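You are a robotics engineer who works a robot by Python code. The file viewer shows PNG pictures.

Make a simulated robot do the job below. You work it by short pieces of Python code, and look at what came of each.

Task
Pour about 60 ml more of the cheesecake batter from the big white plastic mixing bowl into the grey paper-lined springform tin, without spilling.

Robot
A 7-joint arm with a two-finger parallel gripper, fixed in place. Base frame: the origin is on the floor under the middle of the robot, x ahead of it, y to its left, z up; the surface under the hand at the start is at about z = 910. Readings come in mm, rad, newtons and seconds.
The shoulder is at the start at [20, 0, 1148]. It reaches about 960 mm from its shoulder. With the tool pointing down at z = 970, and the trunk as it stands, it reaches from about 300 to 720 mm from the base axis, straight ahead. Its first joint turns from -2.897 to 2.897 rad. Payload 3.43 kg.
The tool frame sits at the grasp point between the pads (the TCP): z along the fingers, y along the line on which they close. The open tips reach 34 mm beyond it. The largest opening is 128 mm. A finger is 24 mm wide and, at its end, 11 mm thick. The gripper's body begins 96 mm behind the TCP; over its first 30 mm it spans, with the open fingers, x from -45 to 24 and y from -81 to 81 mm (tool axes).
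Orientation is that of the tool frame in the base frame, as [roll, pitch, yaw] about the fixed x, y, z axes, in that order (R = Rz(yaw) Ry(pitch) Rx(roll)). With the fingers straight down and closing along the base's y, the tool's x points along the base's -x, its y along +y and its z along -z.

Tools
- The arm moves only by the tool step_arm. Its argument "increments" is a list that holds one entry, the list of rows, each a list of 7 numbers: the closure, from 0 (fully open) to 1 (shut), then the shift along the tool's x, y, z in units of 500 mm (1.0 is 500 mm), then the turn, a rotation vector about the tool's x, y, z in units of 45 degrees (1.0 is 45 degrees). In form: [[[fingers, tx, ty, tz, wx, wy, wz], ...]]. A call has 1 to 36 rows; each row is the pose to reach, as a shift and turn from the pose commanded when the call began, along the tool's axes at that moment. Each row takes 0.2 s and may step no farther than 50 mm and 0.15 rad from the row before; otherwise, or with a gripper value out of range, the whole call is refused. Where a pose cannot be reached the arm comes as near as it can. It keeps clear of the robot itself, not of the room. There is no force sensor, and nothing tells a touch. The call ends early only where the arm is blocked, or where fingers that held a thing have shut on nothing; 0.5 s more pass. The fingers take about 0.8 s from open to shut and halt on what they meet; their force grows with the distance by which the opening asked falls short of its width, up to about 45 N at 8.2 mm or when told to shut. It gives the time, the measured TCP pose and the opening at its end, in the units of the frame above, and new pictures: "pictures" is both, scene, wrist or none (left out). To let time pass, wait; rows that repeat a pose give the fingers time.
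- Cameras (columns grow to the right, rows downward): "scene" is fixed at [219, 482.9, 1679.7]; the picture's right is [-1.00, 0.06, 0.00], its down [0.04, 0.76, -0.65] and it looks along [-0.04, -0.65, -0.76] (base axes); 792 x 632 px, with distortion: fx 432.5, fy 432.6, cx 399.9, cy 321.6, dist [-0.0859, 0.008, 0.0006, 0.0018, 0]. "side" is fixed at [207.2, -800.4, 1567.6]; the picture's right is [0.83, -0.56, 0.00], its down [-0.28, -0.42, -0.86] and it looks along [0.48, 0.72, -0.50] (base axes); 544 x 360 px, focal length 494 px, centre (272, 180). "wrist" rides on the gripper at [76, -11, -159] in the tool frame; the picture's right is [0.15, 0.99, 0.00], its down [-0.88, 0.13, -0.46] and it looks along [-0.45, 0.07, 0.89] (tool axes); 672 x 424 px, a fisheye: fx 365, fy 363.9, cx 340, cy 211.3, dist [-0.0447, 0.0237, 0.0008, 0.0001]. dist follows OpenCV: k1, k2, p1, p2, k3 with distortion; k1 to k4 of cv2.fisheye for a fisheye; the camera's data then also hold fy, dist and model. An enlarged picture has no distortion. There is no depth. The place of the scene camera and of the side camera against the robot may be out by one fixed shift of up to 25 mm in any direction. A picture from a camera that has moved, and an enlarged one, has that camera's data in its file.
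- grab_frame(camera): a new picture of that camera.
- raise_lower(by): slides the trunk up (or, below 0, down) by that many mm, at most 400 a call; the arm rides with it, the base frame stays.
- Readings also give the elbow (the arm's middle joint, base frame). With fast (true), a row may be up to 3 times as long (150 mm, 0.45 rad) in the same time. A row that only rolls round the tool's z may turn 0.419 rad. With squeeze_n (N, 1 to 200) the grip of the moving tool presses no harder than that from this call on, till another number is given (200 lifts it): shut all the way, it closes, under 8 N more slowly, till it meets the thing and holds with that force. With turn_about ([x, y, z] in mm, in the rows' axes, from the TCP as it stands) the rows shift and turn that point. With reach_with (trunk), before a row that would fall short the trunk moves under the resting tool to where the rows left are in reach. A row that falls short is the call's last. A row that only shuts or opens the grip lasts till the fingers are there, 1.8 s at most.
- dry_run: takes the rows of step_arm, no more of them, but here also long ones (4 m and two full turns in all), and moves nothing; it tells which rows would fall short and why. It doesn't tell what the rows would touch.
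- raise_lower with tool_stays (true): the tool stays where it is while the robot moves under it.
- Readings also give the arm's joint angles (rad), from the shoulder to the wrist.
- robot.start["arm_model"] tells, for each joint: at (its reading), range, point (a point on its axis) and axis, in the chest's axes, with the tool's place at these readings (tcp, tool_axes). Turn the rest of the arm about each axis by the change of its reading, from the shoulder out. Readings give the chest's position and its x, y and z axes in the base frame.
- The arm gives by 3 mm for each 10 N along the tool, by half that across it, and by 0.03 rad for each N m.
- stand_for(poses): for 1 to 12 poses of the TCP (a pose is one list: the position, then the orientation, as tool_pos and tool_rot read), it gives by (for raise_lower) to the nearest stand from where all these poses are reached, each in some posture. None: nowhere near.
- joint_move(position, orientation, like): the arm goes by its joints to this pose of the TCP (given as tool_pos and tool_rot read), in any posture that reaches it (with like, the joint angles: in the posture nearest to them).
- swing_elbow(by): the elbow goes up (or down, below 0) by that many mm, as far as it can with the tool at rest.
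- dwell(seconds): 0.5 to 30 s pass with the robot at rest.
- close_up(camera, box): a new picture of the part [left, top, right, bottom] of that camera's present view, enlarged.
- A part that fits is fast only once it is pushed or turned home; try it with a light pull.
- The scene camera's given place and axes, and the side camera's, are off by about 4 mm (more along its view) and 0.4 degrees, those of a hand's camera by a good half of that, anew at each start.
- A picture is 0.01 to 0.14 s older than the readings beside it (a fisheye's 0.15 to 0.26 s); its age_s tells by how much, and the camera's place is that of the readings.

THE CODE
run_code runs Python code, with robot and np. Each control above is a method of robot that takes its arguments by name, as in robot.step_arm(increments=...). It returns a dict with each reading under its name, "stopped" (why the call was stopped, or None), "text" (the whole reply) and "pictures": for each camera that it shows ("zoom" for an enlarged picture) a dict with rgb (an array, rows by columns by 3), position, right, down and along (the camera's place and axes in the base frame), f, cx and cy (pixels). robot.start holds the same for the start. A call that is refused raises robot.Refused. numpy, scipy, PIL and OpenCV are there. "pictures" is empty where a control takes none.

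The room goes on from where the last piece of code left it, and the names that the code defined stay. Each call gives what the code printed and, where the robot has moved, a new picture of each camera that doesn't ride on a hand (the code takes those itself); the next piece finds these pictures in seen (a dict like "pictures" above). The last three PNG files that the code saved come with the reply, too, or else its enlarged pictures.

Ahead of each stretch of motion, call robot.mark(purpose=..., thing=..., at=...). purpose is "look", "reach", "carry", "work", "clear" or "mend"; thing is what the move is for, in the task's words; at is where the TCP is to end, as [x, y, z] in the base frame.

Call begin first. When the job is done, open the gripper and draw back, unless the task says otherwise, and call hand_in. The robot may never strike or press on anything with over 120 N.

Request:
begin()

```text
The code runs in /workdir/runs/start0.
t: 0.0
tool_pos: [370.9, -259.4, 1267.9]
tool_rot: [3.141, 0.0, -3.141]
finger_gap: 128.1
joint angles: [0.723, 0.14, 0.099, 1.477, -0.014, 1.527, -0.623]
elbow: [85.1, -53.4, 1498.0]
trunk travel left (down, up): [-211.0, 113.0]
chest position: [0.9, -0.4, 1146.7]
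chest axes: [[1.0, 0.0, 0.0], [0.0, 1.0, 0.0], [0.0, 0.0, 1.0]]
at 0 s; pictures: scene, side
```

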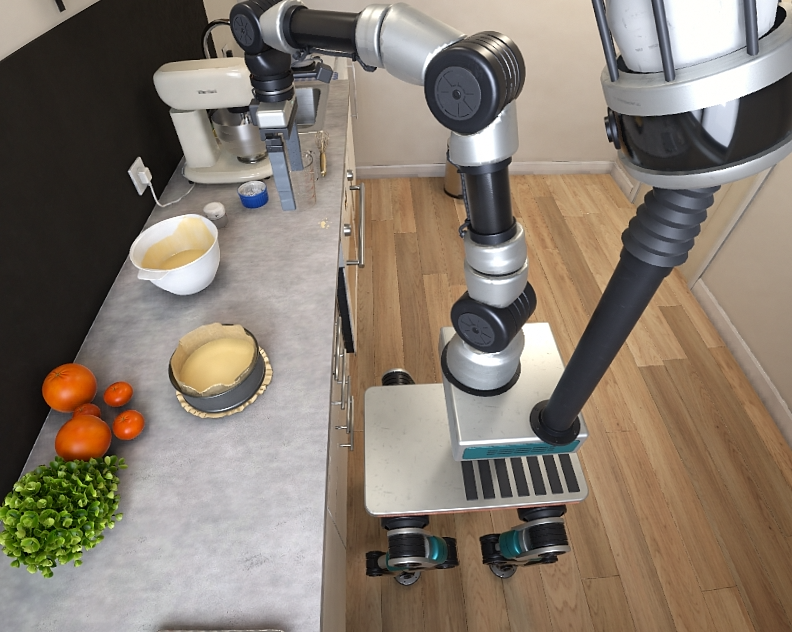

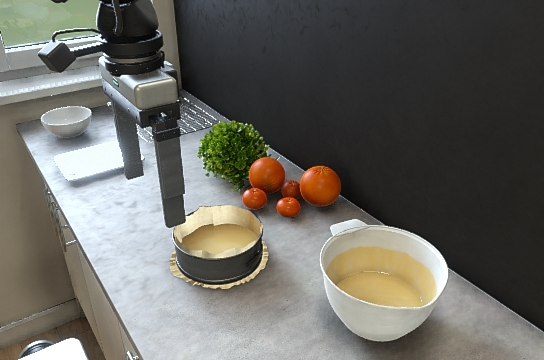

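```python
print(robot.start.keys())
print(robot.start['arm_model'])
print(robot.start['text'])
from PIL import Image
def sv(p,name):
    Image.fromarray(p['rgb']).save(name)
a=robot.close_up(camera='scene',box=[110,190,250,310]); za=a['pictures']['zoom']; sv(za,'a.png')
b=robot.close_up(camera='side',box=[300,205,465,350]); zb=b['pictures']['zoom']; sv(zb,'b.png')
c=robot.grab_frame(camera='wrist'); w0=c['pictures']['wrist']; sv(w0,'c.png')
for z in (za,zb,w0): print({k:(v if k!='rgb' else v.shape) for k,v in z.items()})
print(a['text'])
```

```text
dict_keys(['stopped', 'text', 't', 'tool_pos', 'tool_rot', 'finger_gap', 'joint angles', 'elbow', 'trunk travel left (down, up)', 'chest position', 'chest axes', 'pictures', 'arm_model'])
{'at': [0.72274, 0.1391, 0.10001, 1.47602, -0.01396, 1.52699, -0.62291], 'range': [[-2.86234, 2.86234], [-1.46608, 2.05949], [-2.56563, 2.56563], [0.03491, 2.56563], [-2.86234, 2.86234], [-2.00713, 2.00713], [-3.00197, 3.00197]], 'point': [[20.0, 0.0, -150.0], [20.0, 0.0, 0.0], [31.2, -9.9, 107.0], [86.4, -53.8, 351.6], [178.3, -120.4, 382.6], [371.3, -259.2, 372.2], [371.3, -259.2, 302.2]], 'axis': [[0.0, 0.0, -1.0], [0.6615, 0.75, 0.0], [0.104, -0.0917, 0.9903], [0.584, 0.8116, 0.0138], [0.8113, -0.583, -0.0437], [0.5836, 0.8121, 0.0], [0.0, 0.0, -1.0]], 'slides': [False, False, False, False, False, False, False], 'tcp': [371.4, -259.2, 121.2], 'tool_axes': [[-1.0, 0.0002, 0.0], [0.0002, 1.0, 0.0], [0.0, 0.0, -1.0]]}
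t: 0.0
tool_pos: [370.9, -259.4, 1267.9]
tool_rot: [3.141, 0.0, -3.141]
finger_gap: 128.1
joint angles: [0.723, 0.14, 0.099, 1.477, -0.014, 1.527, -0.623]
elbow: [85.1, -53.4, 1498.0]
trunk travel left (down, up): [-211.0, 113.0]
chest position: [0.9, -0.4, 1146.7]
chest axes: [[1.0, 0.0, 0.0], [0.0, 1.0, 0.0], [0.0, 0.0, 1.0]]
{'position': array([ 219. ,  482.9, 1679.7]), 'right': array([-0.9983,  0.058 ,  0.    ]), 'down': array([ 0.0439,  0.7556, -0.6536]), 'along': array([-0.0379, -0.6525, -0.7568]), 'f': 2150.1, 'cx': 1534.3, 'cy': 690.7, 'age_s': 0.126, 'rgb': (632, 792, 3)}
{'position': array([ 207.2, -800.4, 1567.6]), 'right': array([ 0.831 , -0.5563,  0.    ]), 'down': array([-0.2805, -0.419 , -0.8636]), 'along': array([ 0.4804,  0.7176, -0.5042]), 'f': 1227.8, 'cx': -2.3, 'cy': -62.1, 'age_s': 0.08, 'rgb': (360, 544, 3)}
{'position': array([ 295.9, -270.3, 1428.6]), 'right': array([-1.466e-01,  9.892e-01,  1.000e-04]), 'down': array([0.8806, 0.1305, 0.4555]), 'along': array([ 0.4505,  0.0668, -0.8902]), 'f': 365.0, 'cx': 340.0, 'cy': 211.3, 'fy': 363.9, 'dist': array([-0.0447,  0.0237,  0.0008,  0.0001]), 'model': 'fisheye', 'age_s': 0.176, 'rgb': (424, 672, 3)}
4.97 times; it has an f, cx and cy of its own
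at 0 s; pictures: a.png, b.png, c.png
```

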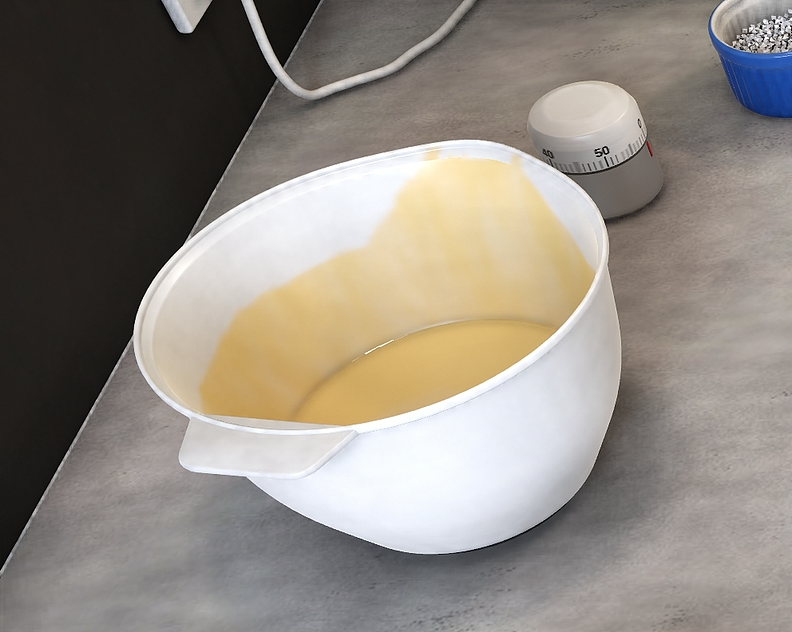

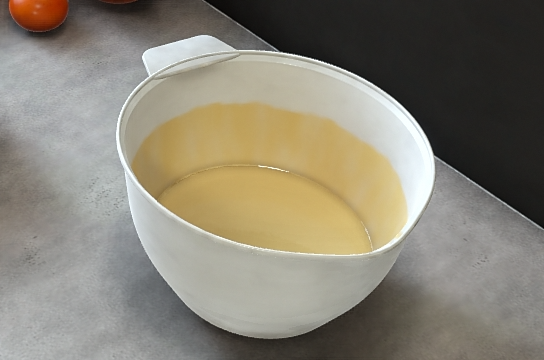

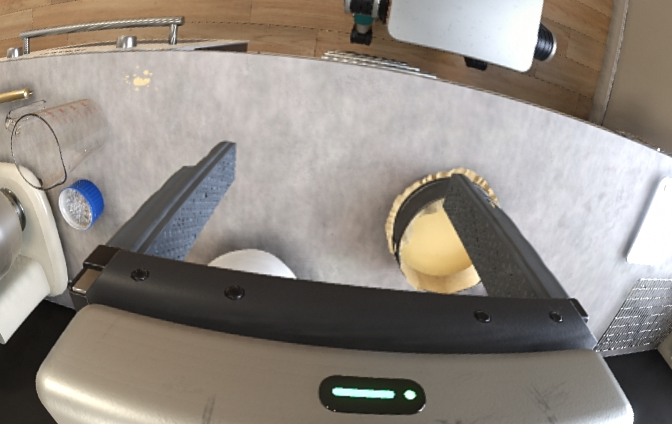

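```python
S0=robot.start['pictures']
print({k:{kk:(vv if kk!='rgb' else vv.shape) for kk,vv in v.items()} for k,v in S0.items()})
a=robot.close_up(camera='scene',box=[155,310,290,425]); zt=a['pictures']['zoom']; sv(zt,'a.png')
b=robot.close_up(camera='side',box=[155,195,285,295]); zu=b['pictures']['zoom']; sv(zu,'b.png')
b=robot.close_up(camera='scene',box=[130,40,380,260]); zv=b['pictures']['zoom']; sv(zv,'c.png')
for z in (zt,zu,zv): print({k:(v if k!='rgb' else v.shape) for k,v in z.items()})
```

```text
{'scene': {'position': array([ 219. ,  482.9, 1679.7]), 'right': array([-0.9983,  0.058 ,  0.    ]), 'down': array([ 0.0439,  0.7556, -0.6536]), 'along': array([-0.0379, -0.6525, -0.7568]), 'f': 432.5, 'cx': 399.9, 'cy': 321.6, 'fy': 432.6, 'dist': array([-0.0859,  0.008 ,  0.0006,  0.0018,  0.    ]), 'model': 'radial', 'age_s': 0.126, 'rgb': (632, 792, 3)}, 'wrist': {'position': array([ 295.9, -270.3, 1428.6]), 'right': array([-1.466e-01,  9.892e-01,  1.000e-04]), 'down': array([0.8806, 0.1305, 0.4555]), 'along': array([ 0.4505,  0.0668, -0.8902]), 'f': 365.0, 'cx': 340.0, 'cy': 211.3, 'fy': 363.9, 'dist': array([-0.0447,  0.0237,  0.0008,  0.0001]), 'model': 'fisheye', 'age_s': 0.176, 'rgb': (424, 672, 3)}, 'side': {'position': array([ 207.2, -800.4, 1567.6]), 'right': array([ 0.831 , -0.5563,  0.    ]), 'down': array([-0.2805, -0.419 , -0.8636]), 'along': array([ 0.4804,  0.7176, -0.5042]), 'f': 494.5, 'cx': 272.0, 'cy': 180.0, 'age_s': 0.08, 'rgb': (360, 544, 3)}}
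{'position': array([ 219. ,  482.9, 1679.7]), 'right': array([-0.9983,  0.058 ,  0.    ]), 'down': array([ 0.0439,  0.7556, -0.6536]), 'along': array([-0.0379, -0.6525, -0.7568]), 'f': 2296.9, 'cx': 1364.7, 'cy': 63.9, 'age_s': 0.126, 'rgb': (632, 792, 3)}
{'position': array([ 207.2, -800.4, 1567.6]), 'right': array([ 0.831 , -0.5563,  0.    ]), 'down': array([-0.2805, -0.419 , -0.8636]), 'along': array([ 0.4804,  0.7176, -0.5042]), 'f': 1780.4, 'cx': 459.2, 'cy': -54.0, 'age_s': 0.08, 'rgb': (360, 544, 3)}
{'position': array([ 219. ,  482.9, 1679.7]), 'right': array([-0.9983,  0.058 ,  0.    ]), 'down': array([ 0.0439,  0.7556, -0.6536]), 'along': array([-0.0379, -0.6525, -0.7568]), 'f': 1120.5, 'cx': 802.3, 'cy': 792.1, 'age_s': 0.126, 'rgb': (632, 792, 3)}
at 0 s; pictures: a.png, b.png, c.png
```

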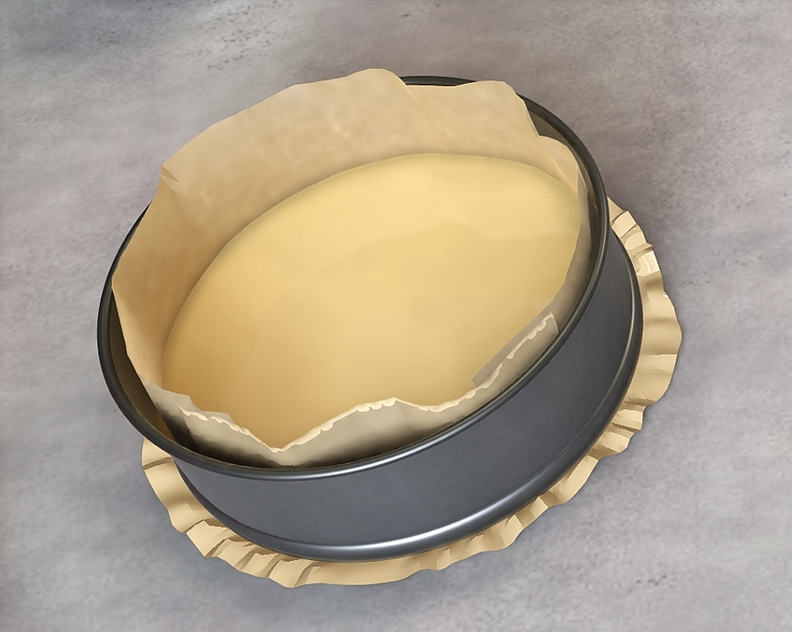

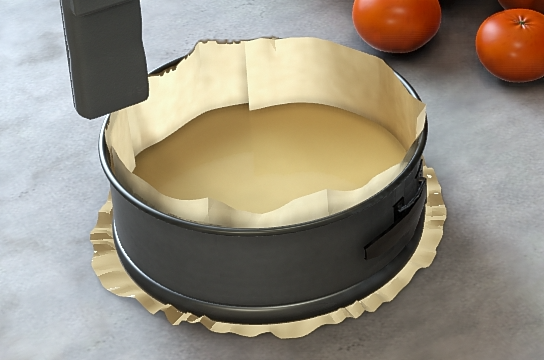

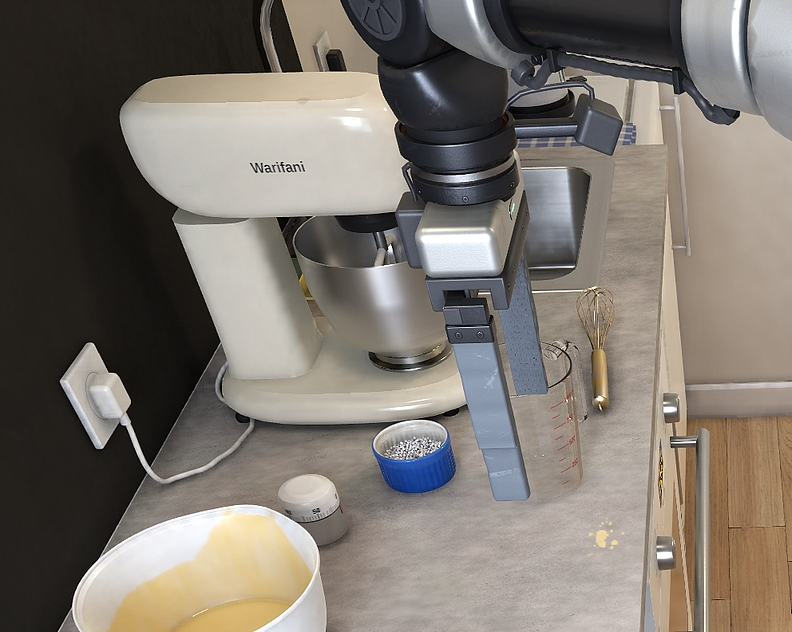

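```python
import cv2
from scipy.spatial.transform import Rotation as Rot
from scipy.optimize import least_squares
def axes(c): return np.array([c['right'],c['down'],c['along']],float)
def proj(c,P,off=None):
    P=np.atleast_2d(np.array(P,float)); pos=np.array(c['position'],float)+(0 if off is None else off)
    Q=(P-pos)@axes(c).T
    x=Q[:,0]/Q[:,2]; y=Q[:,1]/Q[:,2]; m=c.get('model')
    if m=='fisheye':
        r=np.hypot(Q[:,0],Q[:,1]); th=np.arctan2(r,Q[:,2]); k=c['dist']
        td=th*(1+k[0]*th**2+k[1]*th**4+k[2]*th**6+k[3]*th**8)
        x=Q[:,0]/r*td; y=Q[:,1]/r*td
    elif m=='radial':
        k1,k2,p1,p2,k3=c['dist']; r2=x*x+y*y; d=1+k1*r2+k2*r2**2+k3*r2**3
        x,y=x*d+2*p1*x*y+p2*(r2+2*x*x), y*d+p1*(r2+2*y*y)+2*p2*x*y
    return np.c_[c['f']*x+c['cx'],c.get('fy',c['f'])*y+c['cy']]
def ray(c,uv):
    uv=np.atleast_2d(np.array(uv,float)); K=np.array([[c['f'],0,c['cx']],[0,c.get('fy',c['f']),c['cy']],[0,0,1]]); m=c.get('model')
    if m=='fisheye': n=cv2.fisheye.undistortPoints(uv[:,None,:].copy(),K,np.array(c['dist'],float))[:,0]
    elif m=='radial': n=cv2.undistortPoints(uv[:,None,:].copy(),K,np.array(c['dist'],float))[:,0]
    else: n=(uv-[c['cx'],c['cy']])/c['f']
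    d=np.c_[n,np.ones(len(n))]@axes(c); return d/np.linalg.norm(d,axis=1)[:,None]
def onz(c,uv,z,off=None):
    d=ray(c,uv); p=np.array(c['position'],float)+(0 if off is None else off); return p+d*((z-p[2])/d[:,2])[:,None]
def tri(obs):
    A=np.zeros((3,3));b=np.zeros(3);L=[]
    for c,uv in obs:
        d=ray(c,uv)[0];M=np.eye(3)-np.outer(d,d);A+=M;b+=M@np.array(c['position']);L.append((M,np.array(c['position'])))
    X=np.linalg.solve(A,b); return X,[np.linalg.norm(M@(X-p)) for M,p in L]
def zoom(cam,box):
    return robot.close_up(camera=cam,box=box)['pictures']['zoom']
def big(p,name,s=2,grid=0):
    im=cv2.resize(p['rgb'],None,fx=s,fy=s,interpolation=cv2.INTER_CUBIC)
    Image.fromarray(im).save(name)
zf1=zoom('scene',[240,115,340,220]); sv(zf1,'a.png')
zf2=zoom('side',[90,110,220,235]); big(zf2,'b.png')
big(zb,'c.png')
R0=Rot.from_euler('xyz',robot.start['tool_rot']).as_matrix(); p0=np.array(robot.start['tool_pos'])
for s in (1,-1):
  for x in (-12,12):
    for y in (64,75):
        P=p0+R0@np.array([x,s*y,34]); print(P.round(0),proj(zf1,P).round(0),(2*proj(zf2,P)).round(0),proj(w0,P).round(0))
```

```text
[ 383. -195. 1234.] [[394. 534.]] [[427. 343.]] [[440. 208.]]
[ 383. -184. 1234.] [[390. 555.]] [[411. 324.]] [[456. 210.]]
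[ 359. -195. 1234.] [[471. 532.]] [[330. 370.]] [[450. 172.]]
[ 359. -184. 1234.] [[468. 552.]] [[315. 351.]] [[467. 175.]]
[ 383. -323. 1234.] [[435. 324.]] [[647. 590.]] [[230. 179.]]
[ 383. -334. 1234.] [[439. 308.]] [[669. 615.]] [[213. 177.]]
[ 359. -323. 1234.] [[504. 322.]] [[538. 627.]] [[232. 141.]]
[ 359. -334. 1234.] [[507. 306.]] [[559. 653.]] [[214. 139.]]
at 0 s; pictures: a.png, b.png, c.png
```

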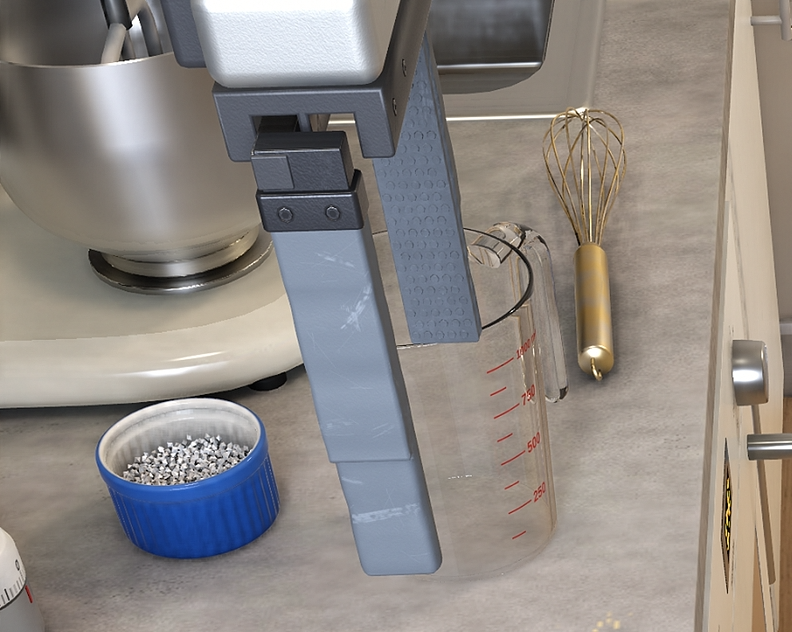

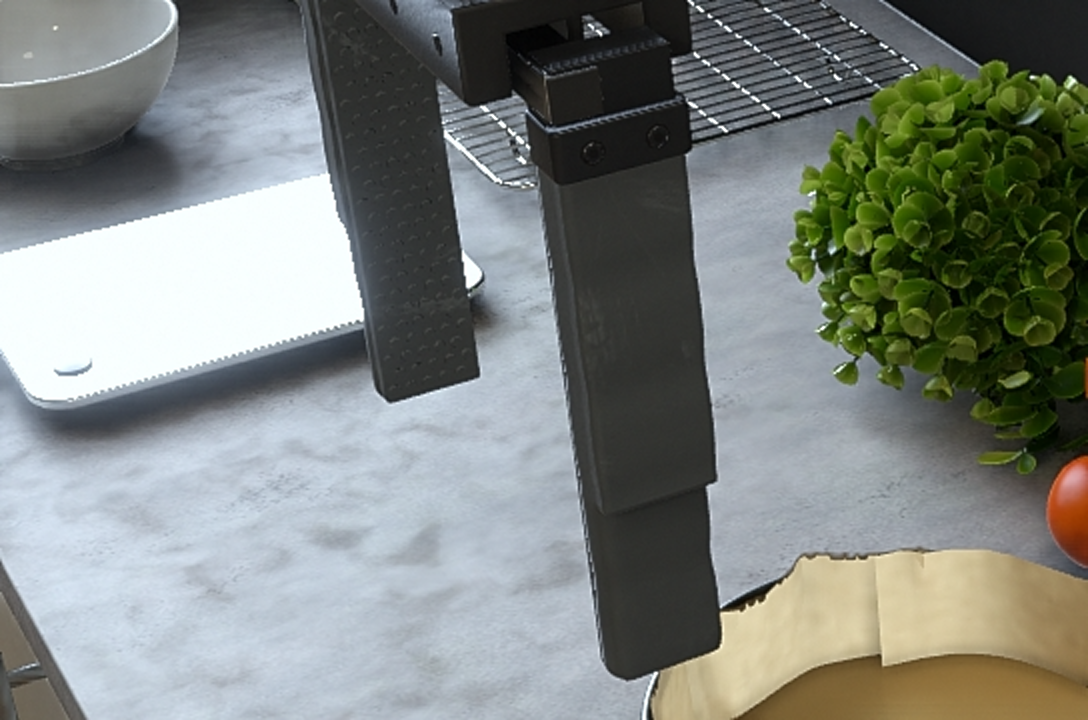

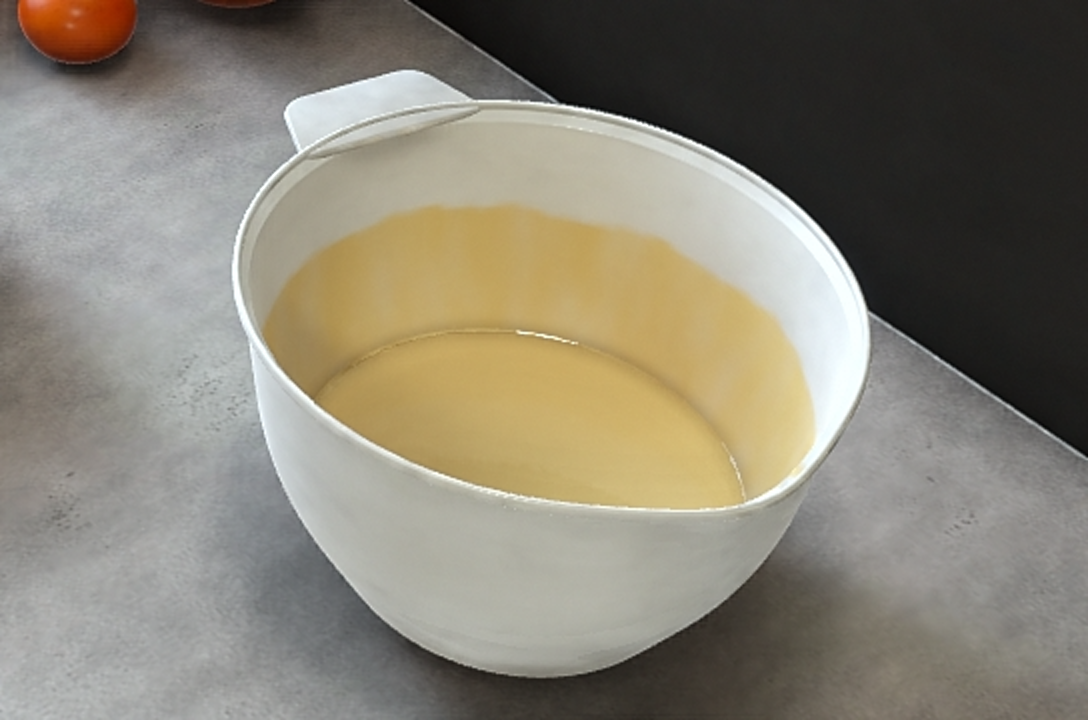

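```python
def FP(x,y): return p0+R0@np.array([x,y,34])
cal=[(zf1,(365,575),FP(-11.5,74.5)),(zf1,(439,573),FP(11.5,74.5)),(zf1,(410,343),FP(-12,64)),(zf1,(478,341),FP(12,64)),
(zf2,(240,188.5),FP(-12,64)),(zf2,(194,201.5),FP(12,64)),(zf2,(361,324),FP(-11.5,-74.5)),(zf2,(310,340.5),FP(11.5,-74.5))]
r=least_squares(lambda o:np.concatenate([proj(c,P,o)[0]-uv for c,uv,P in cal]),np.zeros(3)); print(r.x,r.fun.round(1))
off0=r.x
# common features
print(tri([(za,(181,468)),(zb,(205,34))]))
print(tri([(za,(311,477)),(zb,(142,52))]))
print(tri([(za,(357,430)),(zb,(149,76))]))
print(tri([(za,(190,416)),(zb,(241,53))]))
zs=zoom('scene',[290,195,360,250]); sv(zs,'a.png')
zw1=zoom('wrist',[0,50,230,260]); big(zw1,'b.png',1.5)
zw2=zoom('wrist',[360,150,560,310]); big(zw2,'c.png',1.5)
```

```text
[-2.86247413 31.83372787 -9.61167427] [  23.4 -104.8   22.1 -105.2  -19.4  109.   -12.2  108.6    1.3   -9.3
   -3.    -7.9    9.8   -1.     6.5    1.7]
(array([ 772.74179989, -242.53136085, 1027.942736  ]), [np.float64(0.3073183345261671), np.float64(0.30731833452628143)])
(array([ 715.64448218, -234.58832357, 1027.79087163]), [np.float64(1.0120556259280444), np.float64(1.012055625928236)])
(array([ 701.41449887, -261.3071466 , 1029.38174815]), [np.float64(0.6078614912026543), np.float64(0.607861491202873)])
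(array([ 779.33646713, -275.9864856 , 1028.16551203]), [np.float64(1.1799082652569157), np.float64(1.1799082652565873)])
at 0 s; pictures: a.png, b.png, c.png
```

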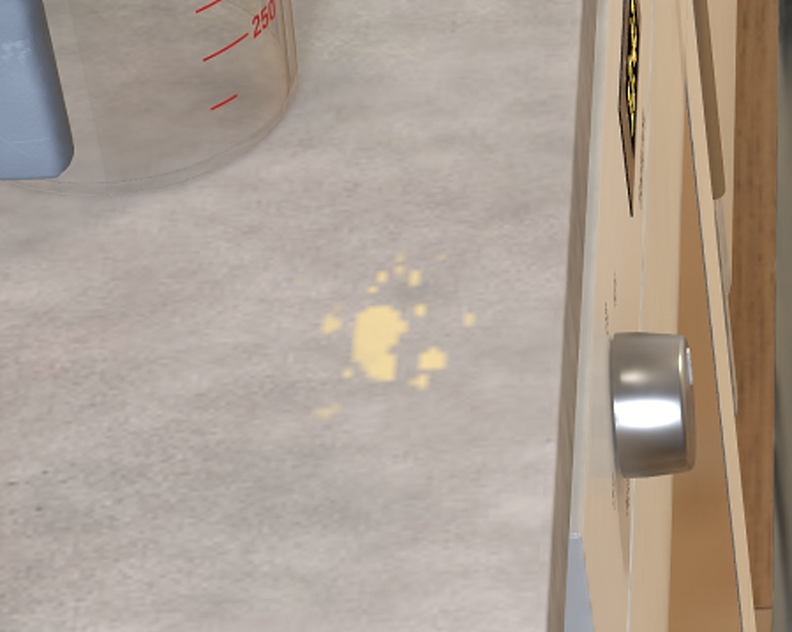

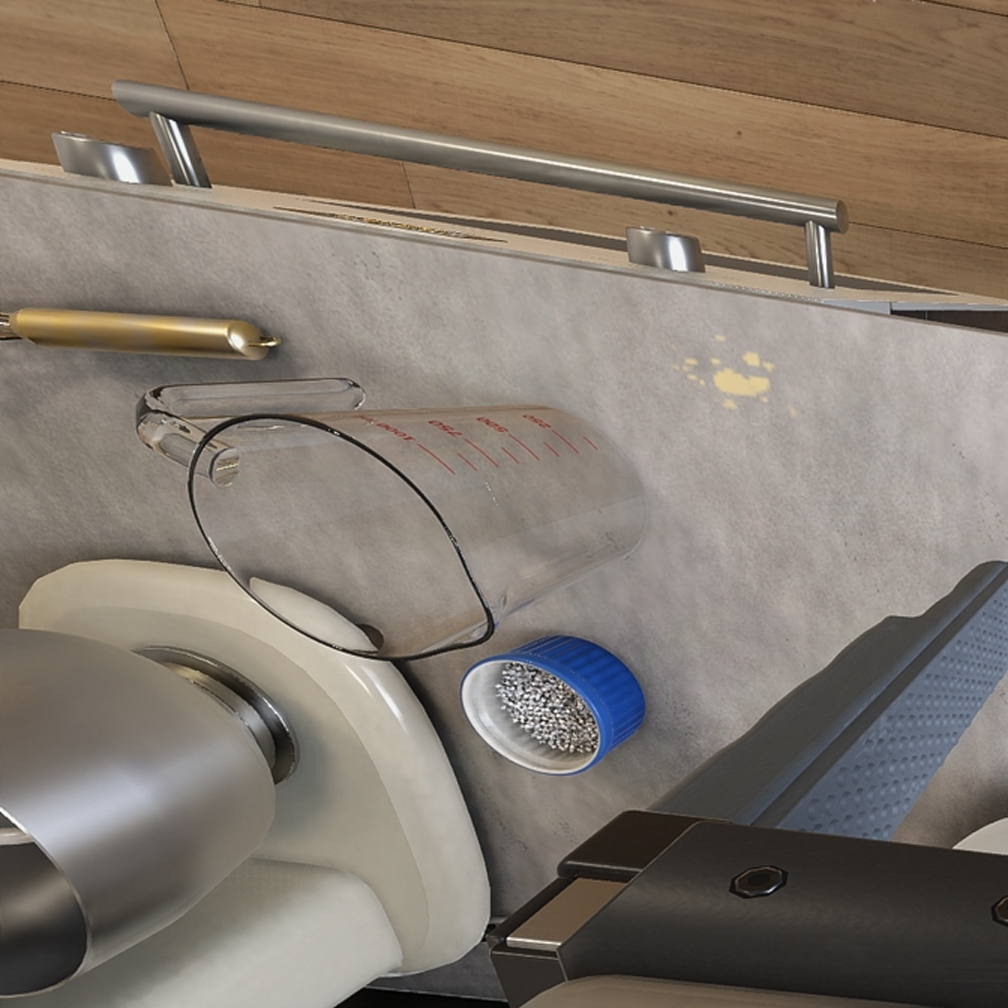

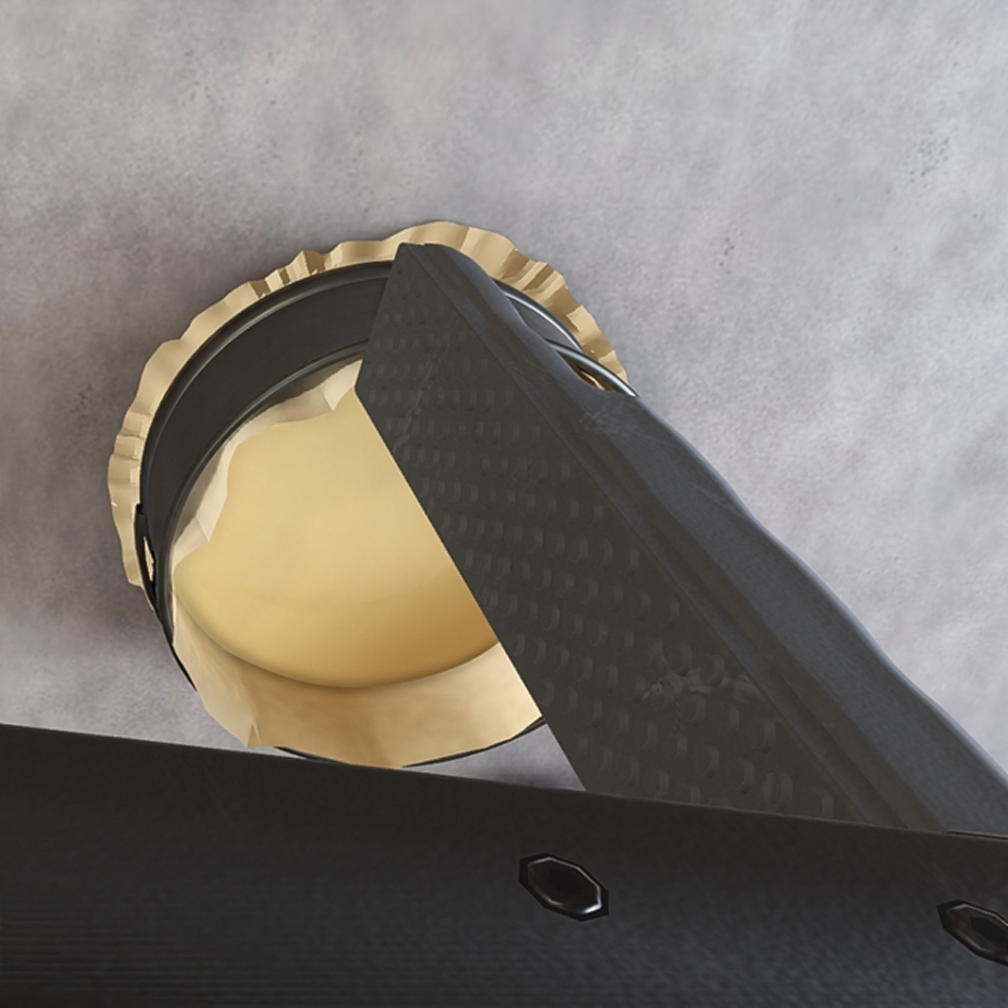

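```python
cal=[(zf1,(365,575),FP(-11.5,74.5)),(zf1,(439,573),FP(11.5,74.5)),(zf1,(410,343),FP(-12,-64)),(zf1,(478,341),FP(12,-64)),
(zf2,(240,188.5),FP(-12,64)),(zf2,(194,201.5),FP(12,64)),(zf2,(361,324),FP(-11.5,-74.5)),(zf2,(310,340.5),FP(11.5,-74.5))]
r=least_squares(lambda o:np.concatenate([proj(c,P,o)[0]-uv for c,uv,P in cal]),np.zeros(3)); print(r.x,r.fun.round(1))
off0=r.x
def fx(c,o=None):
    d=dict(c); d['position']=np.array(c['position'])+(off0 if o is None else o); return d
print(tri([(fx(zs),(432,358)),(zw1,(752/1.5,358/1.5))]))
print(tri([(fx(zs),(330,324)),(zw1,(728/1.5,404/1.5))]))
print(tri([(fx(zs),(469,319)),(zw1,(720/1.5,339/1.5))]))
for a_,b_ in [((181,468),(205,34)),((311,477),(142,52)),((357,430),(149,76)),((190,416),(241,53))]:
    print(tri([(fx(za),a_),(fx(zb),b_)]))
```

```text
[-10.72992652   4.06650681   9.83374551] [ 0.6 -1.1 -0.3 -1.6  1.3  2.1  1.5  2.   0.8 -2.2 -1.1 -1.4  1.9 -0.7
  1.6  0.8]
(array([ 360.0689958 , -557.92260496,  920.58731313]), [np.float64(1.0051836292131762), np.float64(1.005183629213065)])
(array([ 388.11516896, -576.30322751,  919.20612537]), [np.float64(1.002916561744068), np.float64(1.0029165617440787)])
(array([ 351.92062651, -575.16058636,  919.96727364]), [np.float64(1.6615525069099792), np.float64(1.6615525069100054)])
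(array([ 762.01187337, -238.46485404, 1037.77648151]), [np.float64(0.3073183345262473), np.float64(0.30731833452617124)])
(array([ 704.91455565, -230.52181676, 1037.62461714]), [np.float64(1.012055625928047), np.float64(1.012055625928203)])
(array([ 690.68457235, -257.24063979, 1039.21549366]), [np.float64(0.6078614912027158), np.float64(0.6078614912027881)])
(array([ 768.60654061, -271.91997878, 1037.99925754]), [np.float64(1.17990826525672), np.float64(1.179908265256734)])
at 0 s; pictures: none, as the robot has not moved
```

```python
np.set_printoptions(precision=2,suppress=True,linewidth=150)
rimA=[(137,340),(146,298),(173,259),(210,223),(260,192),(320,167),(380,153),(430,144),(470,142),(510,149),(550,167),(585,195),(602,225),(606,255),(596,288),(570,326),(530,360),(480,390),(420,413),(360,428),(300,432),(240,429),(190,415),(160,392),(142,365)]
rimB=np.array([(236,270),(247,220),(275,178),(320,143),(380,117),(450,104),(520,103),(600,113),(680,138),(750,175),(810,222),(850,275),(868,330),(862,385),(840,435),(805,480),(770,502),(720,512),(650,511),(580,505),(500,494),(420,470),(350,433),(290,385),(250,330)])/2
for z in (1036,1038,1040):
    A=onz(fx(za),rimA,z);B=onz(fx(zb),rimB,z)
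    def cf(P):
        r=least_squares(lambda q:np.hypot(P[:,0]-q[0],P[:,1]-q[1])-q[2],[*P[:,:2].mean(0),90],loss='soft_l1');return r.x
    print(z,cf(A),cf(B))
A=onz(fx(za),rimA,1038);B=onz(fx(zb),rimB,1038)
c=cf(np.r_[A,B])
for P in (A,B):
    ang=np.degrees(np.arctan2(P[:,1]-c[1],P[:,0]-c[0])); rr=np.hypot(P[:,0]-c[0],P[:,1]-c[1]); i=np.argsort(ang); print(np.c_[ang,rr][i].T.round(1))
tinA=[(101,330),(110,280),(135,230),(410,80),(450,80),(530,103),(575,145),(598,195),(603,240),(590,295),(555,352),(500,402),(430,445),(360,468),(290,476),(220,469),(160,441),(118,396)]
tinB=[(103,140),(106,168),(130,196),(170,218),(220,229),(270,229),(320,220),(370,199),(405,172),(423,140),(424,115),(410,88),(392,70),(160,70),(175,61)]
for z in (980,985,990): print(z,cf(onz(fx(zt),tinA,z)),cf(onz(fx(zu),tinB,z)))
liqA=[(295,418),(310,394),(340,369),(370,350),(400,337),(440,325),(480,320),(520,321),(552,327)]
liqB=np.array([(316,397),(345,367),(390,344),(450,331),(520,332),(575,343),(640,369),(700,412),(733,457),(745,497)])/2
for z in (960,965,970,975): print(z,cf(onz(fx(za),liqA,z)),cf(onz(fx(zb),liqB,z)))
sc=fx(S0['scene']); sd=fx(S0['side'])
for n,a_,b_ in [('tomA',(69,387),(320,185)),('tomB',(83,438),(266,175)),('tomC',(118,393),(288,207)),('tomD',(128,424),(254,198)),('plant',(60,510),(233,152))]:
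    print(n,tri([(sc,a_),(sd,b_)]))
print('timer',onz(sc,(214,213),940),'ramekin',onz(sc,(253,195),940),'wall',onz(sc,[(100,310),(40,430),(160,200)],915),'edge',onz(sc,[(335,300),(323,560)],915))
```

```text
1036 [ 715.82 -369.61  108.18] [ 715.14 -359.43  105.64]
1038 [ 714.27 -366.99  107.84] [ 713.22 -361.05  105.25]
1040 [ 712.72 -364.37  107.51] [ 711.3  -362.66  104.86]
[[-171.5 -157.8 -142.1 -123.9 -108.8  -97.1  -87.1  -74.8  -59.9  -44.1  -28.8  -13.4    2.6   20.    31.    44.4   58.1   73.1   88.1  102.3  116.1
   130.7  145.   159.4  174.8]
 [ 105.9  105.3  105.9  108.3  112.7  114.9  113.6  110.9  111.6  110.6  109.3  106.8  106.3  105.6  105.5  105.6  106.7  106.   105.   106.2  106.
   106.7  106.4  106.7  106.1]]
[[-172.1 -158.2 -144.3 -130.9 -119.4 -108.2  -99.4  -90.9  -77.1  -62.   -45.8  -29.8  -13.3    3.6   20.    36.4   52.1   66.2   81.3   96.8  111.7
   126.1  141.   157.5  172.9]
 [ 105.   104.3  102.8  101.7  103.8  107.8  109.5  107.7  103.1  101.   101.3  101.9  102.7  103.7  105.8  107.4  107.7  108.4  108.8  108.3  108.1
   107.8  107.9  107.5  106.3]]
980 [559.93 -46.37  91.9 ] [560.52 -54.4   90.47]
985 [557.46 -42.61  91.25] [557.47 -60.61  89.71]
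990 [554.98 -38.85  90.6 ] [554.43 -66.82  88.95]
960 [ 708.04 -355.62   76.68] [ 704.75 -367.84   78.14]
965 [ 704.61 -349.85   76.16] [ 700.63 -371.31   77.51]
970 [ 701.19 -344.07   75.63] [ 696.52 -374.78   76.88]
975 [ 697.76 -338.3    75.11] [ 692.4  -378.25   76.24]
tomA (array([868.85,  -2.64, 960.36]), [np.float64(0.5531998941454326), np.float64(0.5531998941452851)])
tomB (array([788.91, 114.11, 959.18]), [np.float64(1.4746203695502522), np.float64(1.4746203695501545)])
tomC (array([774.23,  -2.71, 931.4 ]), [np.float64(0.978162071148777), np.float64(0.978162071148608)])
tomD (array([725.68,  72.26, 933.82]), [np.float64(0.45623783389214684), np.float64(0.45623783389221934)])
plant (array([772.4 , 253.  , 969.19]), [np.float64(0.3627155291794764), np.float64(0.3627155291796222)])
timer [[ 705.91 -624.01  940.  ]] ramekin [[ 602.07 -711.57  940.  ]] wall [[ 929.54 -264.48  915.  ]
 [ 931.47   71.08  915.  ]
 [ 926.91 -754.07  915.  ]] edge [[ 326.11 -260.83  915.  ]
 [ 325.42  326.09  915.  ]]
at 0 s; pictures: none, as the robot has not moved
```

```python
BOX_TS=[173,200,263,260]; BOX_TC=[152,315,284,420]; BOX_BS=[335,250,425,310]; BOX_BC=[115,200,235,305]
tS0=zoom('side',BOX_TS); tC0=zoom('scene',BOX_TC); bS0=zoom('side',BOX_BS); bC0=zoom('scene',BOX_BC)
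bq=[zoom('side',b) for b in ([312,212,402,272],[365,215,455,275],[312,255,402,315],[365,265,455,325],[325,290,415,350])]
big(tS0,'a.png');big(bS0,'b.png');big(bC0,'c.png',1.5)
print(tS0['f'],tC0['f'],bS0['f'],bC0['f'])
```

```text
2967.3 2436.6 2967.3 2460.9
at 0 s; pictures: a.png, b.png, c.png
```

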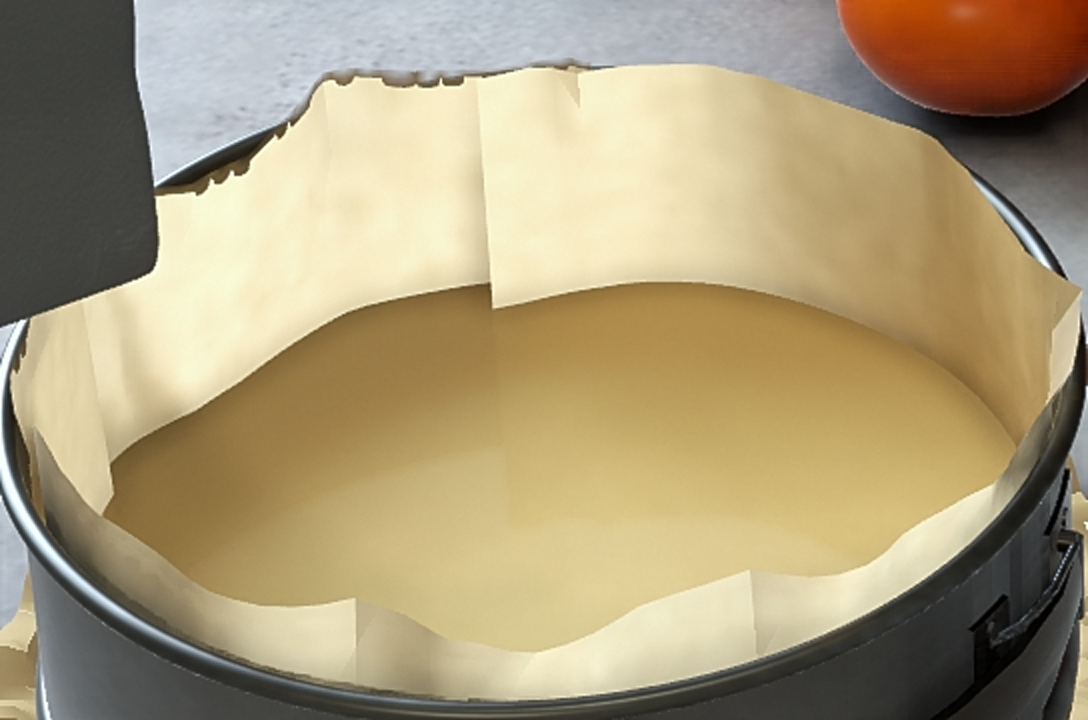

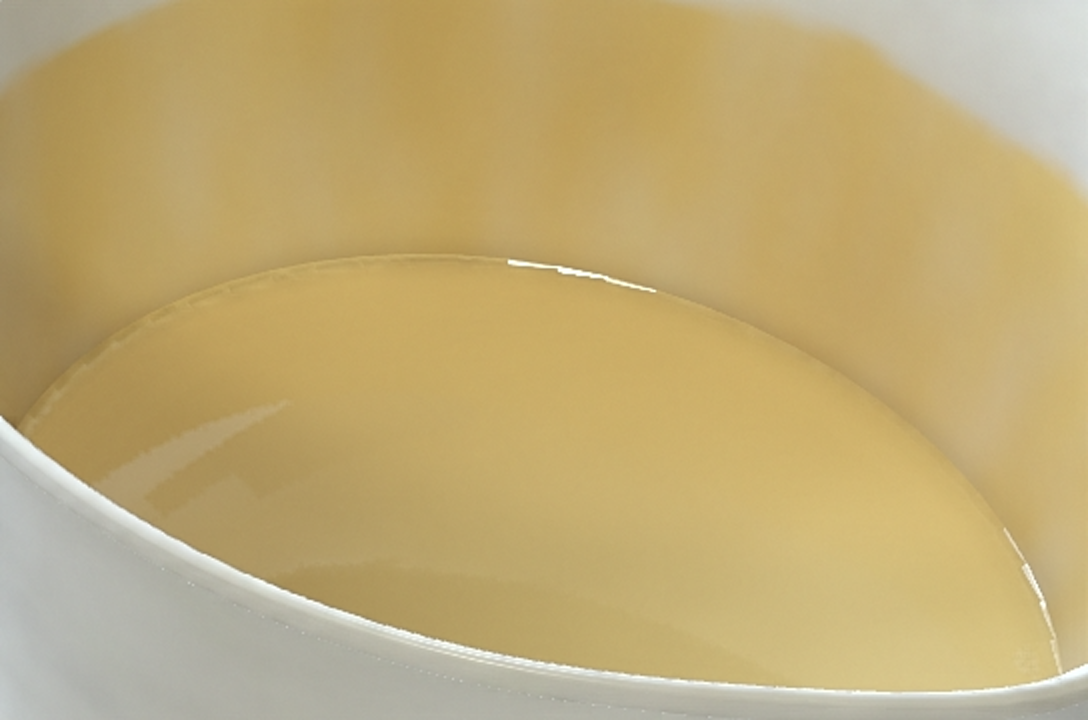

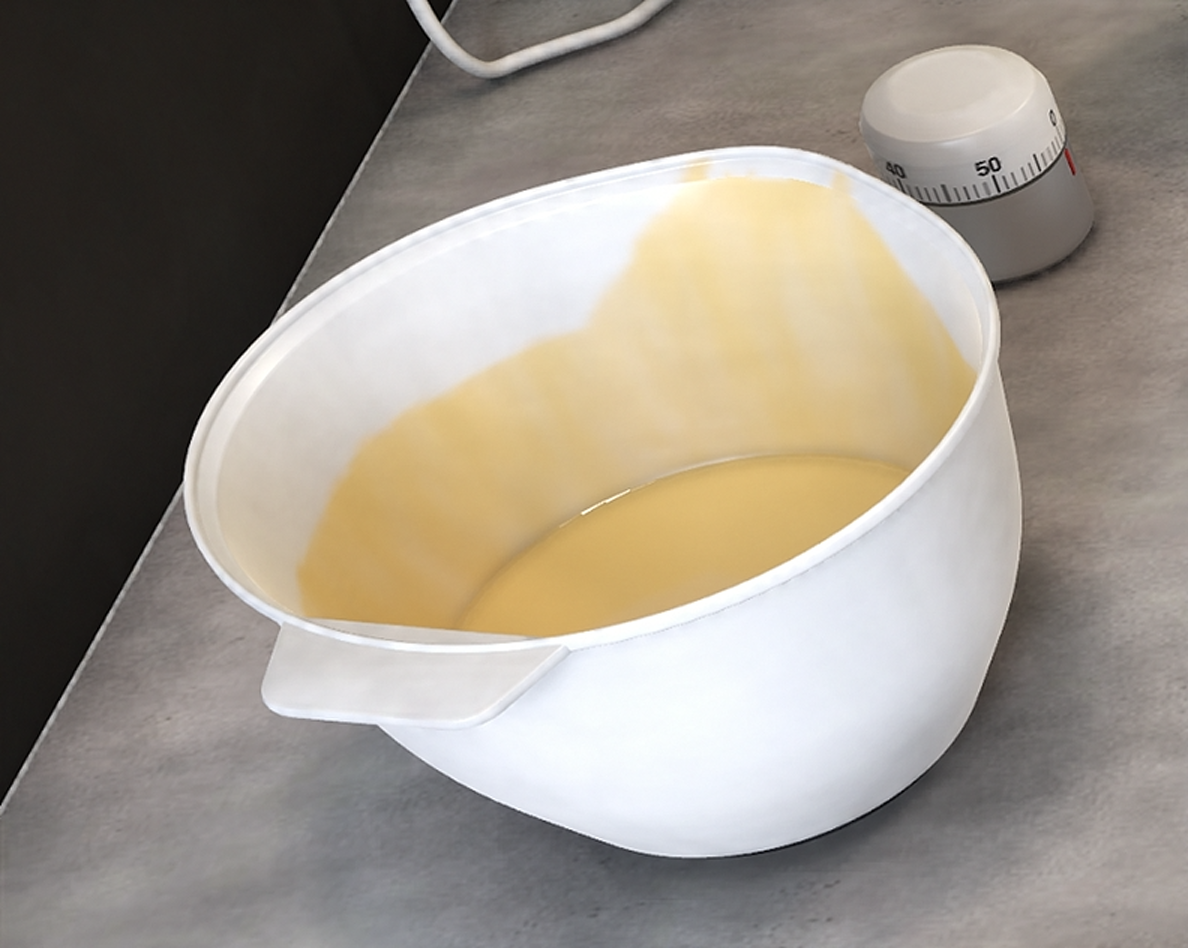

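```python
from scipy.ndimage import map_coordinates, gaussian_filter
from scipy.interpolate import splprep, splev, PchipInterpolator, CubicSpline
def refine(c,pts,n=40,w=4,sign=0,sig=0.7,ch=None):
    pts=np.array(pts,float); tck,u=splprep(pts.T,s=0,k=min(3,len(pts)-1)); uu=np.linspace(0,1,n)
    P=np.array(splev(uu,tck)).T; D=np.array(splev(uu,tck,der=1)).T; D/=np.linalg.norm(D,axis=1)[:,None]; N=np.c_[-D[:,1],D[:,0]]
    im=c['rgb'].astype(float); g=gaussian_filter(im.mean(2) if ch is None else im@np.array(ch),sig)
    s=np.arange(-w,w+.01,.1); out=[]
    for p,nn in zip(P,N):
        v=map_coordinates(g,[p[1]+s*nn[1],p[0]+s*nn[0]],order=3,mode='nearest',prefilter=False); d=np.gradient(v); d=np.abs(d) if sign==0 else sign*d
        out.append(p+s[np.argmax(d)]*nn)
    return np.array(out)
silA1=refine(bC0,np.array([(1001,380),(1012,435),(1020,490),(1020,555),(1005,620),(985,680),(955,740)])/1.5,25,3)
silA2=refine(bC0,np.array([(390,734),(440,770),(500,804),(560,828),(620,849),(680,858),(740,855),(800,842),(870,812),(925,773)])/1.5,25,3)
silB=refine(zb,np.array([(252,360),(258,410),(272,465),(300,520),(340,572),(380,617),(430,652),(490,673),(545,678),(600,671),(650,649),(700,619),(750,578),(785,535),(800,508)])/2,60,2.5)
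outA=refine(bC0,np.array([(265,613),(225,578),(196,535),(184,485),(190,440),(218,388),(270,327),(340,270),(420,229),(500,197),(600,169),(690,152),(760,146),(820,156),(880,182),(940,220),(980,265),(999,320)])/1.5,80,3)
outB=refine(zb,np.array([(241,320),(233,280),(237,235),(258,193),(290,160)])/2,15,2.5)
outB2=refine(zb,np.array([(580,107),(650,122),(720,153),(790,199),(840,250),(868,305),(871,350),(858,405),(830,457)])/2,40,2.5)
# nonlinear fit
def cam_adj(c,o,rv):
    d=dict(c); Rm=Rot.from_rotvec(rv).as_matrix(); d['position']=np.array(c['position'])+o
    for k in ('right','down','along'): d[k]=Rm@np.array(c[k])
    return d
def prof(c,pts,cx,cy,zs_):
    return np.array([np.hypot(*(onz(c,pts,z)[:,:2]-[cx,cy]).T) for z in zs_])
zs_=np.arange(910,1041,5.)
for nm,c_,pp in (('A1',fx(bC0),silA1),('A2',fx(bC0),silA2),('Bl',fx(zb),silB[:30]),('Br',fx(zb),silB[30:])):
    print(nm,prof(c_,pp,712.5,-362.5,zs_).min(1).round(1))
for c_,pp in ((fx(bC0),outA[::3]),(fx(zb),np.r_[outB,outB2][::3])):
    P=onz(c_,pp,1038.5); ang=np.degrees(np.arctan2(P[:,1]+362.5,P[:,0]-712.5)); rr=np.hypot(P[:,0]-712.5,P[:,1]+362.5); print(np.c_[ang,rr].T.round(1))
big(bq[0],'a.png');big(bq[3],'b.png');big(bq[2],'c.png')
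```

```text
A1 [ 55.4  59.2  63.2  66.5  69.5  72.4  75.4  78.4  81.4  84.1  86.5  88.7  90.6  92.2  93.6  94.7  95.7  96.6  97.3  98.   98.8  99.5 100.6 102.3
 104.3 106.9 109.8]
A2 [ 51.7  57.7  63.4  66.9  69.8  73.   76.   79.   81.9  84.7  87.2  89.4  91.3  93.   94.4  96.2  98.4 101.1 104.1 107.5 111.2 115.1 119.3 123.8
 128.4 133.3 138.2]
Bl [ 54.3  58.8  63.4  67.4  70.4  73.5  76.6  79.5  82.4  85.1  87.7  89.9  91.8  93.4  94.8  95.9  96.8  97.6  98.4  99.2 100.1 101.3 102.8 104.6
 106.6 109.  111.5]
Br [ 53.7  58.3  62.   65.1  68.2  71.2  74.1  77.1  80.   82.6  85.   87.1  88.9  90.5  91.8  92.9  93.8  95.   96.5  98.3 100.4 102.7 105.3 108.1
 111.1 114.3 117.6]
[[  54.5   45.    34.2   22.9   11.9    2.    -7.   -15.3  -22.8  -29.9  -36.7  -43.3  -49.7  -56.   -62.3  -68.6  -74.9  -81.2  -87.4  -93.6 -100.4
  -108.2 -117.  -126.7 -137.1 -148.7 -160.8]
 [ 107.5  107.2  107.2  107.8  108.4  109.   109.5  110.1  110.3  110.7  110.9  111.1  111.2  111.3  111.5  111.7  112.2  113.7  115.9  117.7  117.6
   115.   111.1  108.4  107.2  106.3  105.8]]
[[155.5 145.  134.1 123.  112.1  39.2  31.4  23.7  15.8   7.7  -0.7  -9.4 -18.6 -28.6 -39.  -50.3 -61.7 -72.6 -82.7]
 [107.5 105.1 105.5 105.8 105.9 108.6 108.6 108.  107.6 107.3 106.5 106.1 105.6 104.9 104.3 103.3 102.8 103.8 107.3]]
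at 0 s; pictures: a.png, b.png, c.png
```

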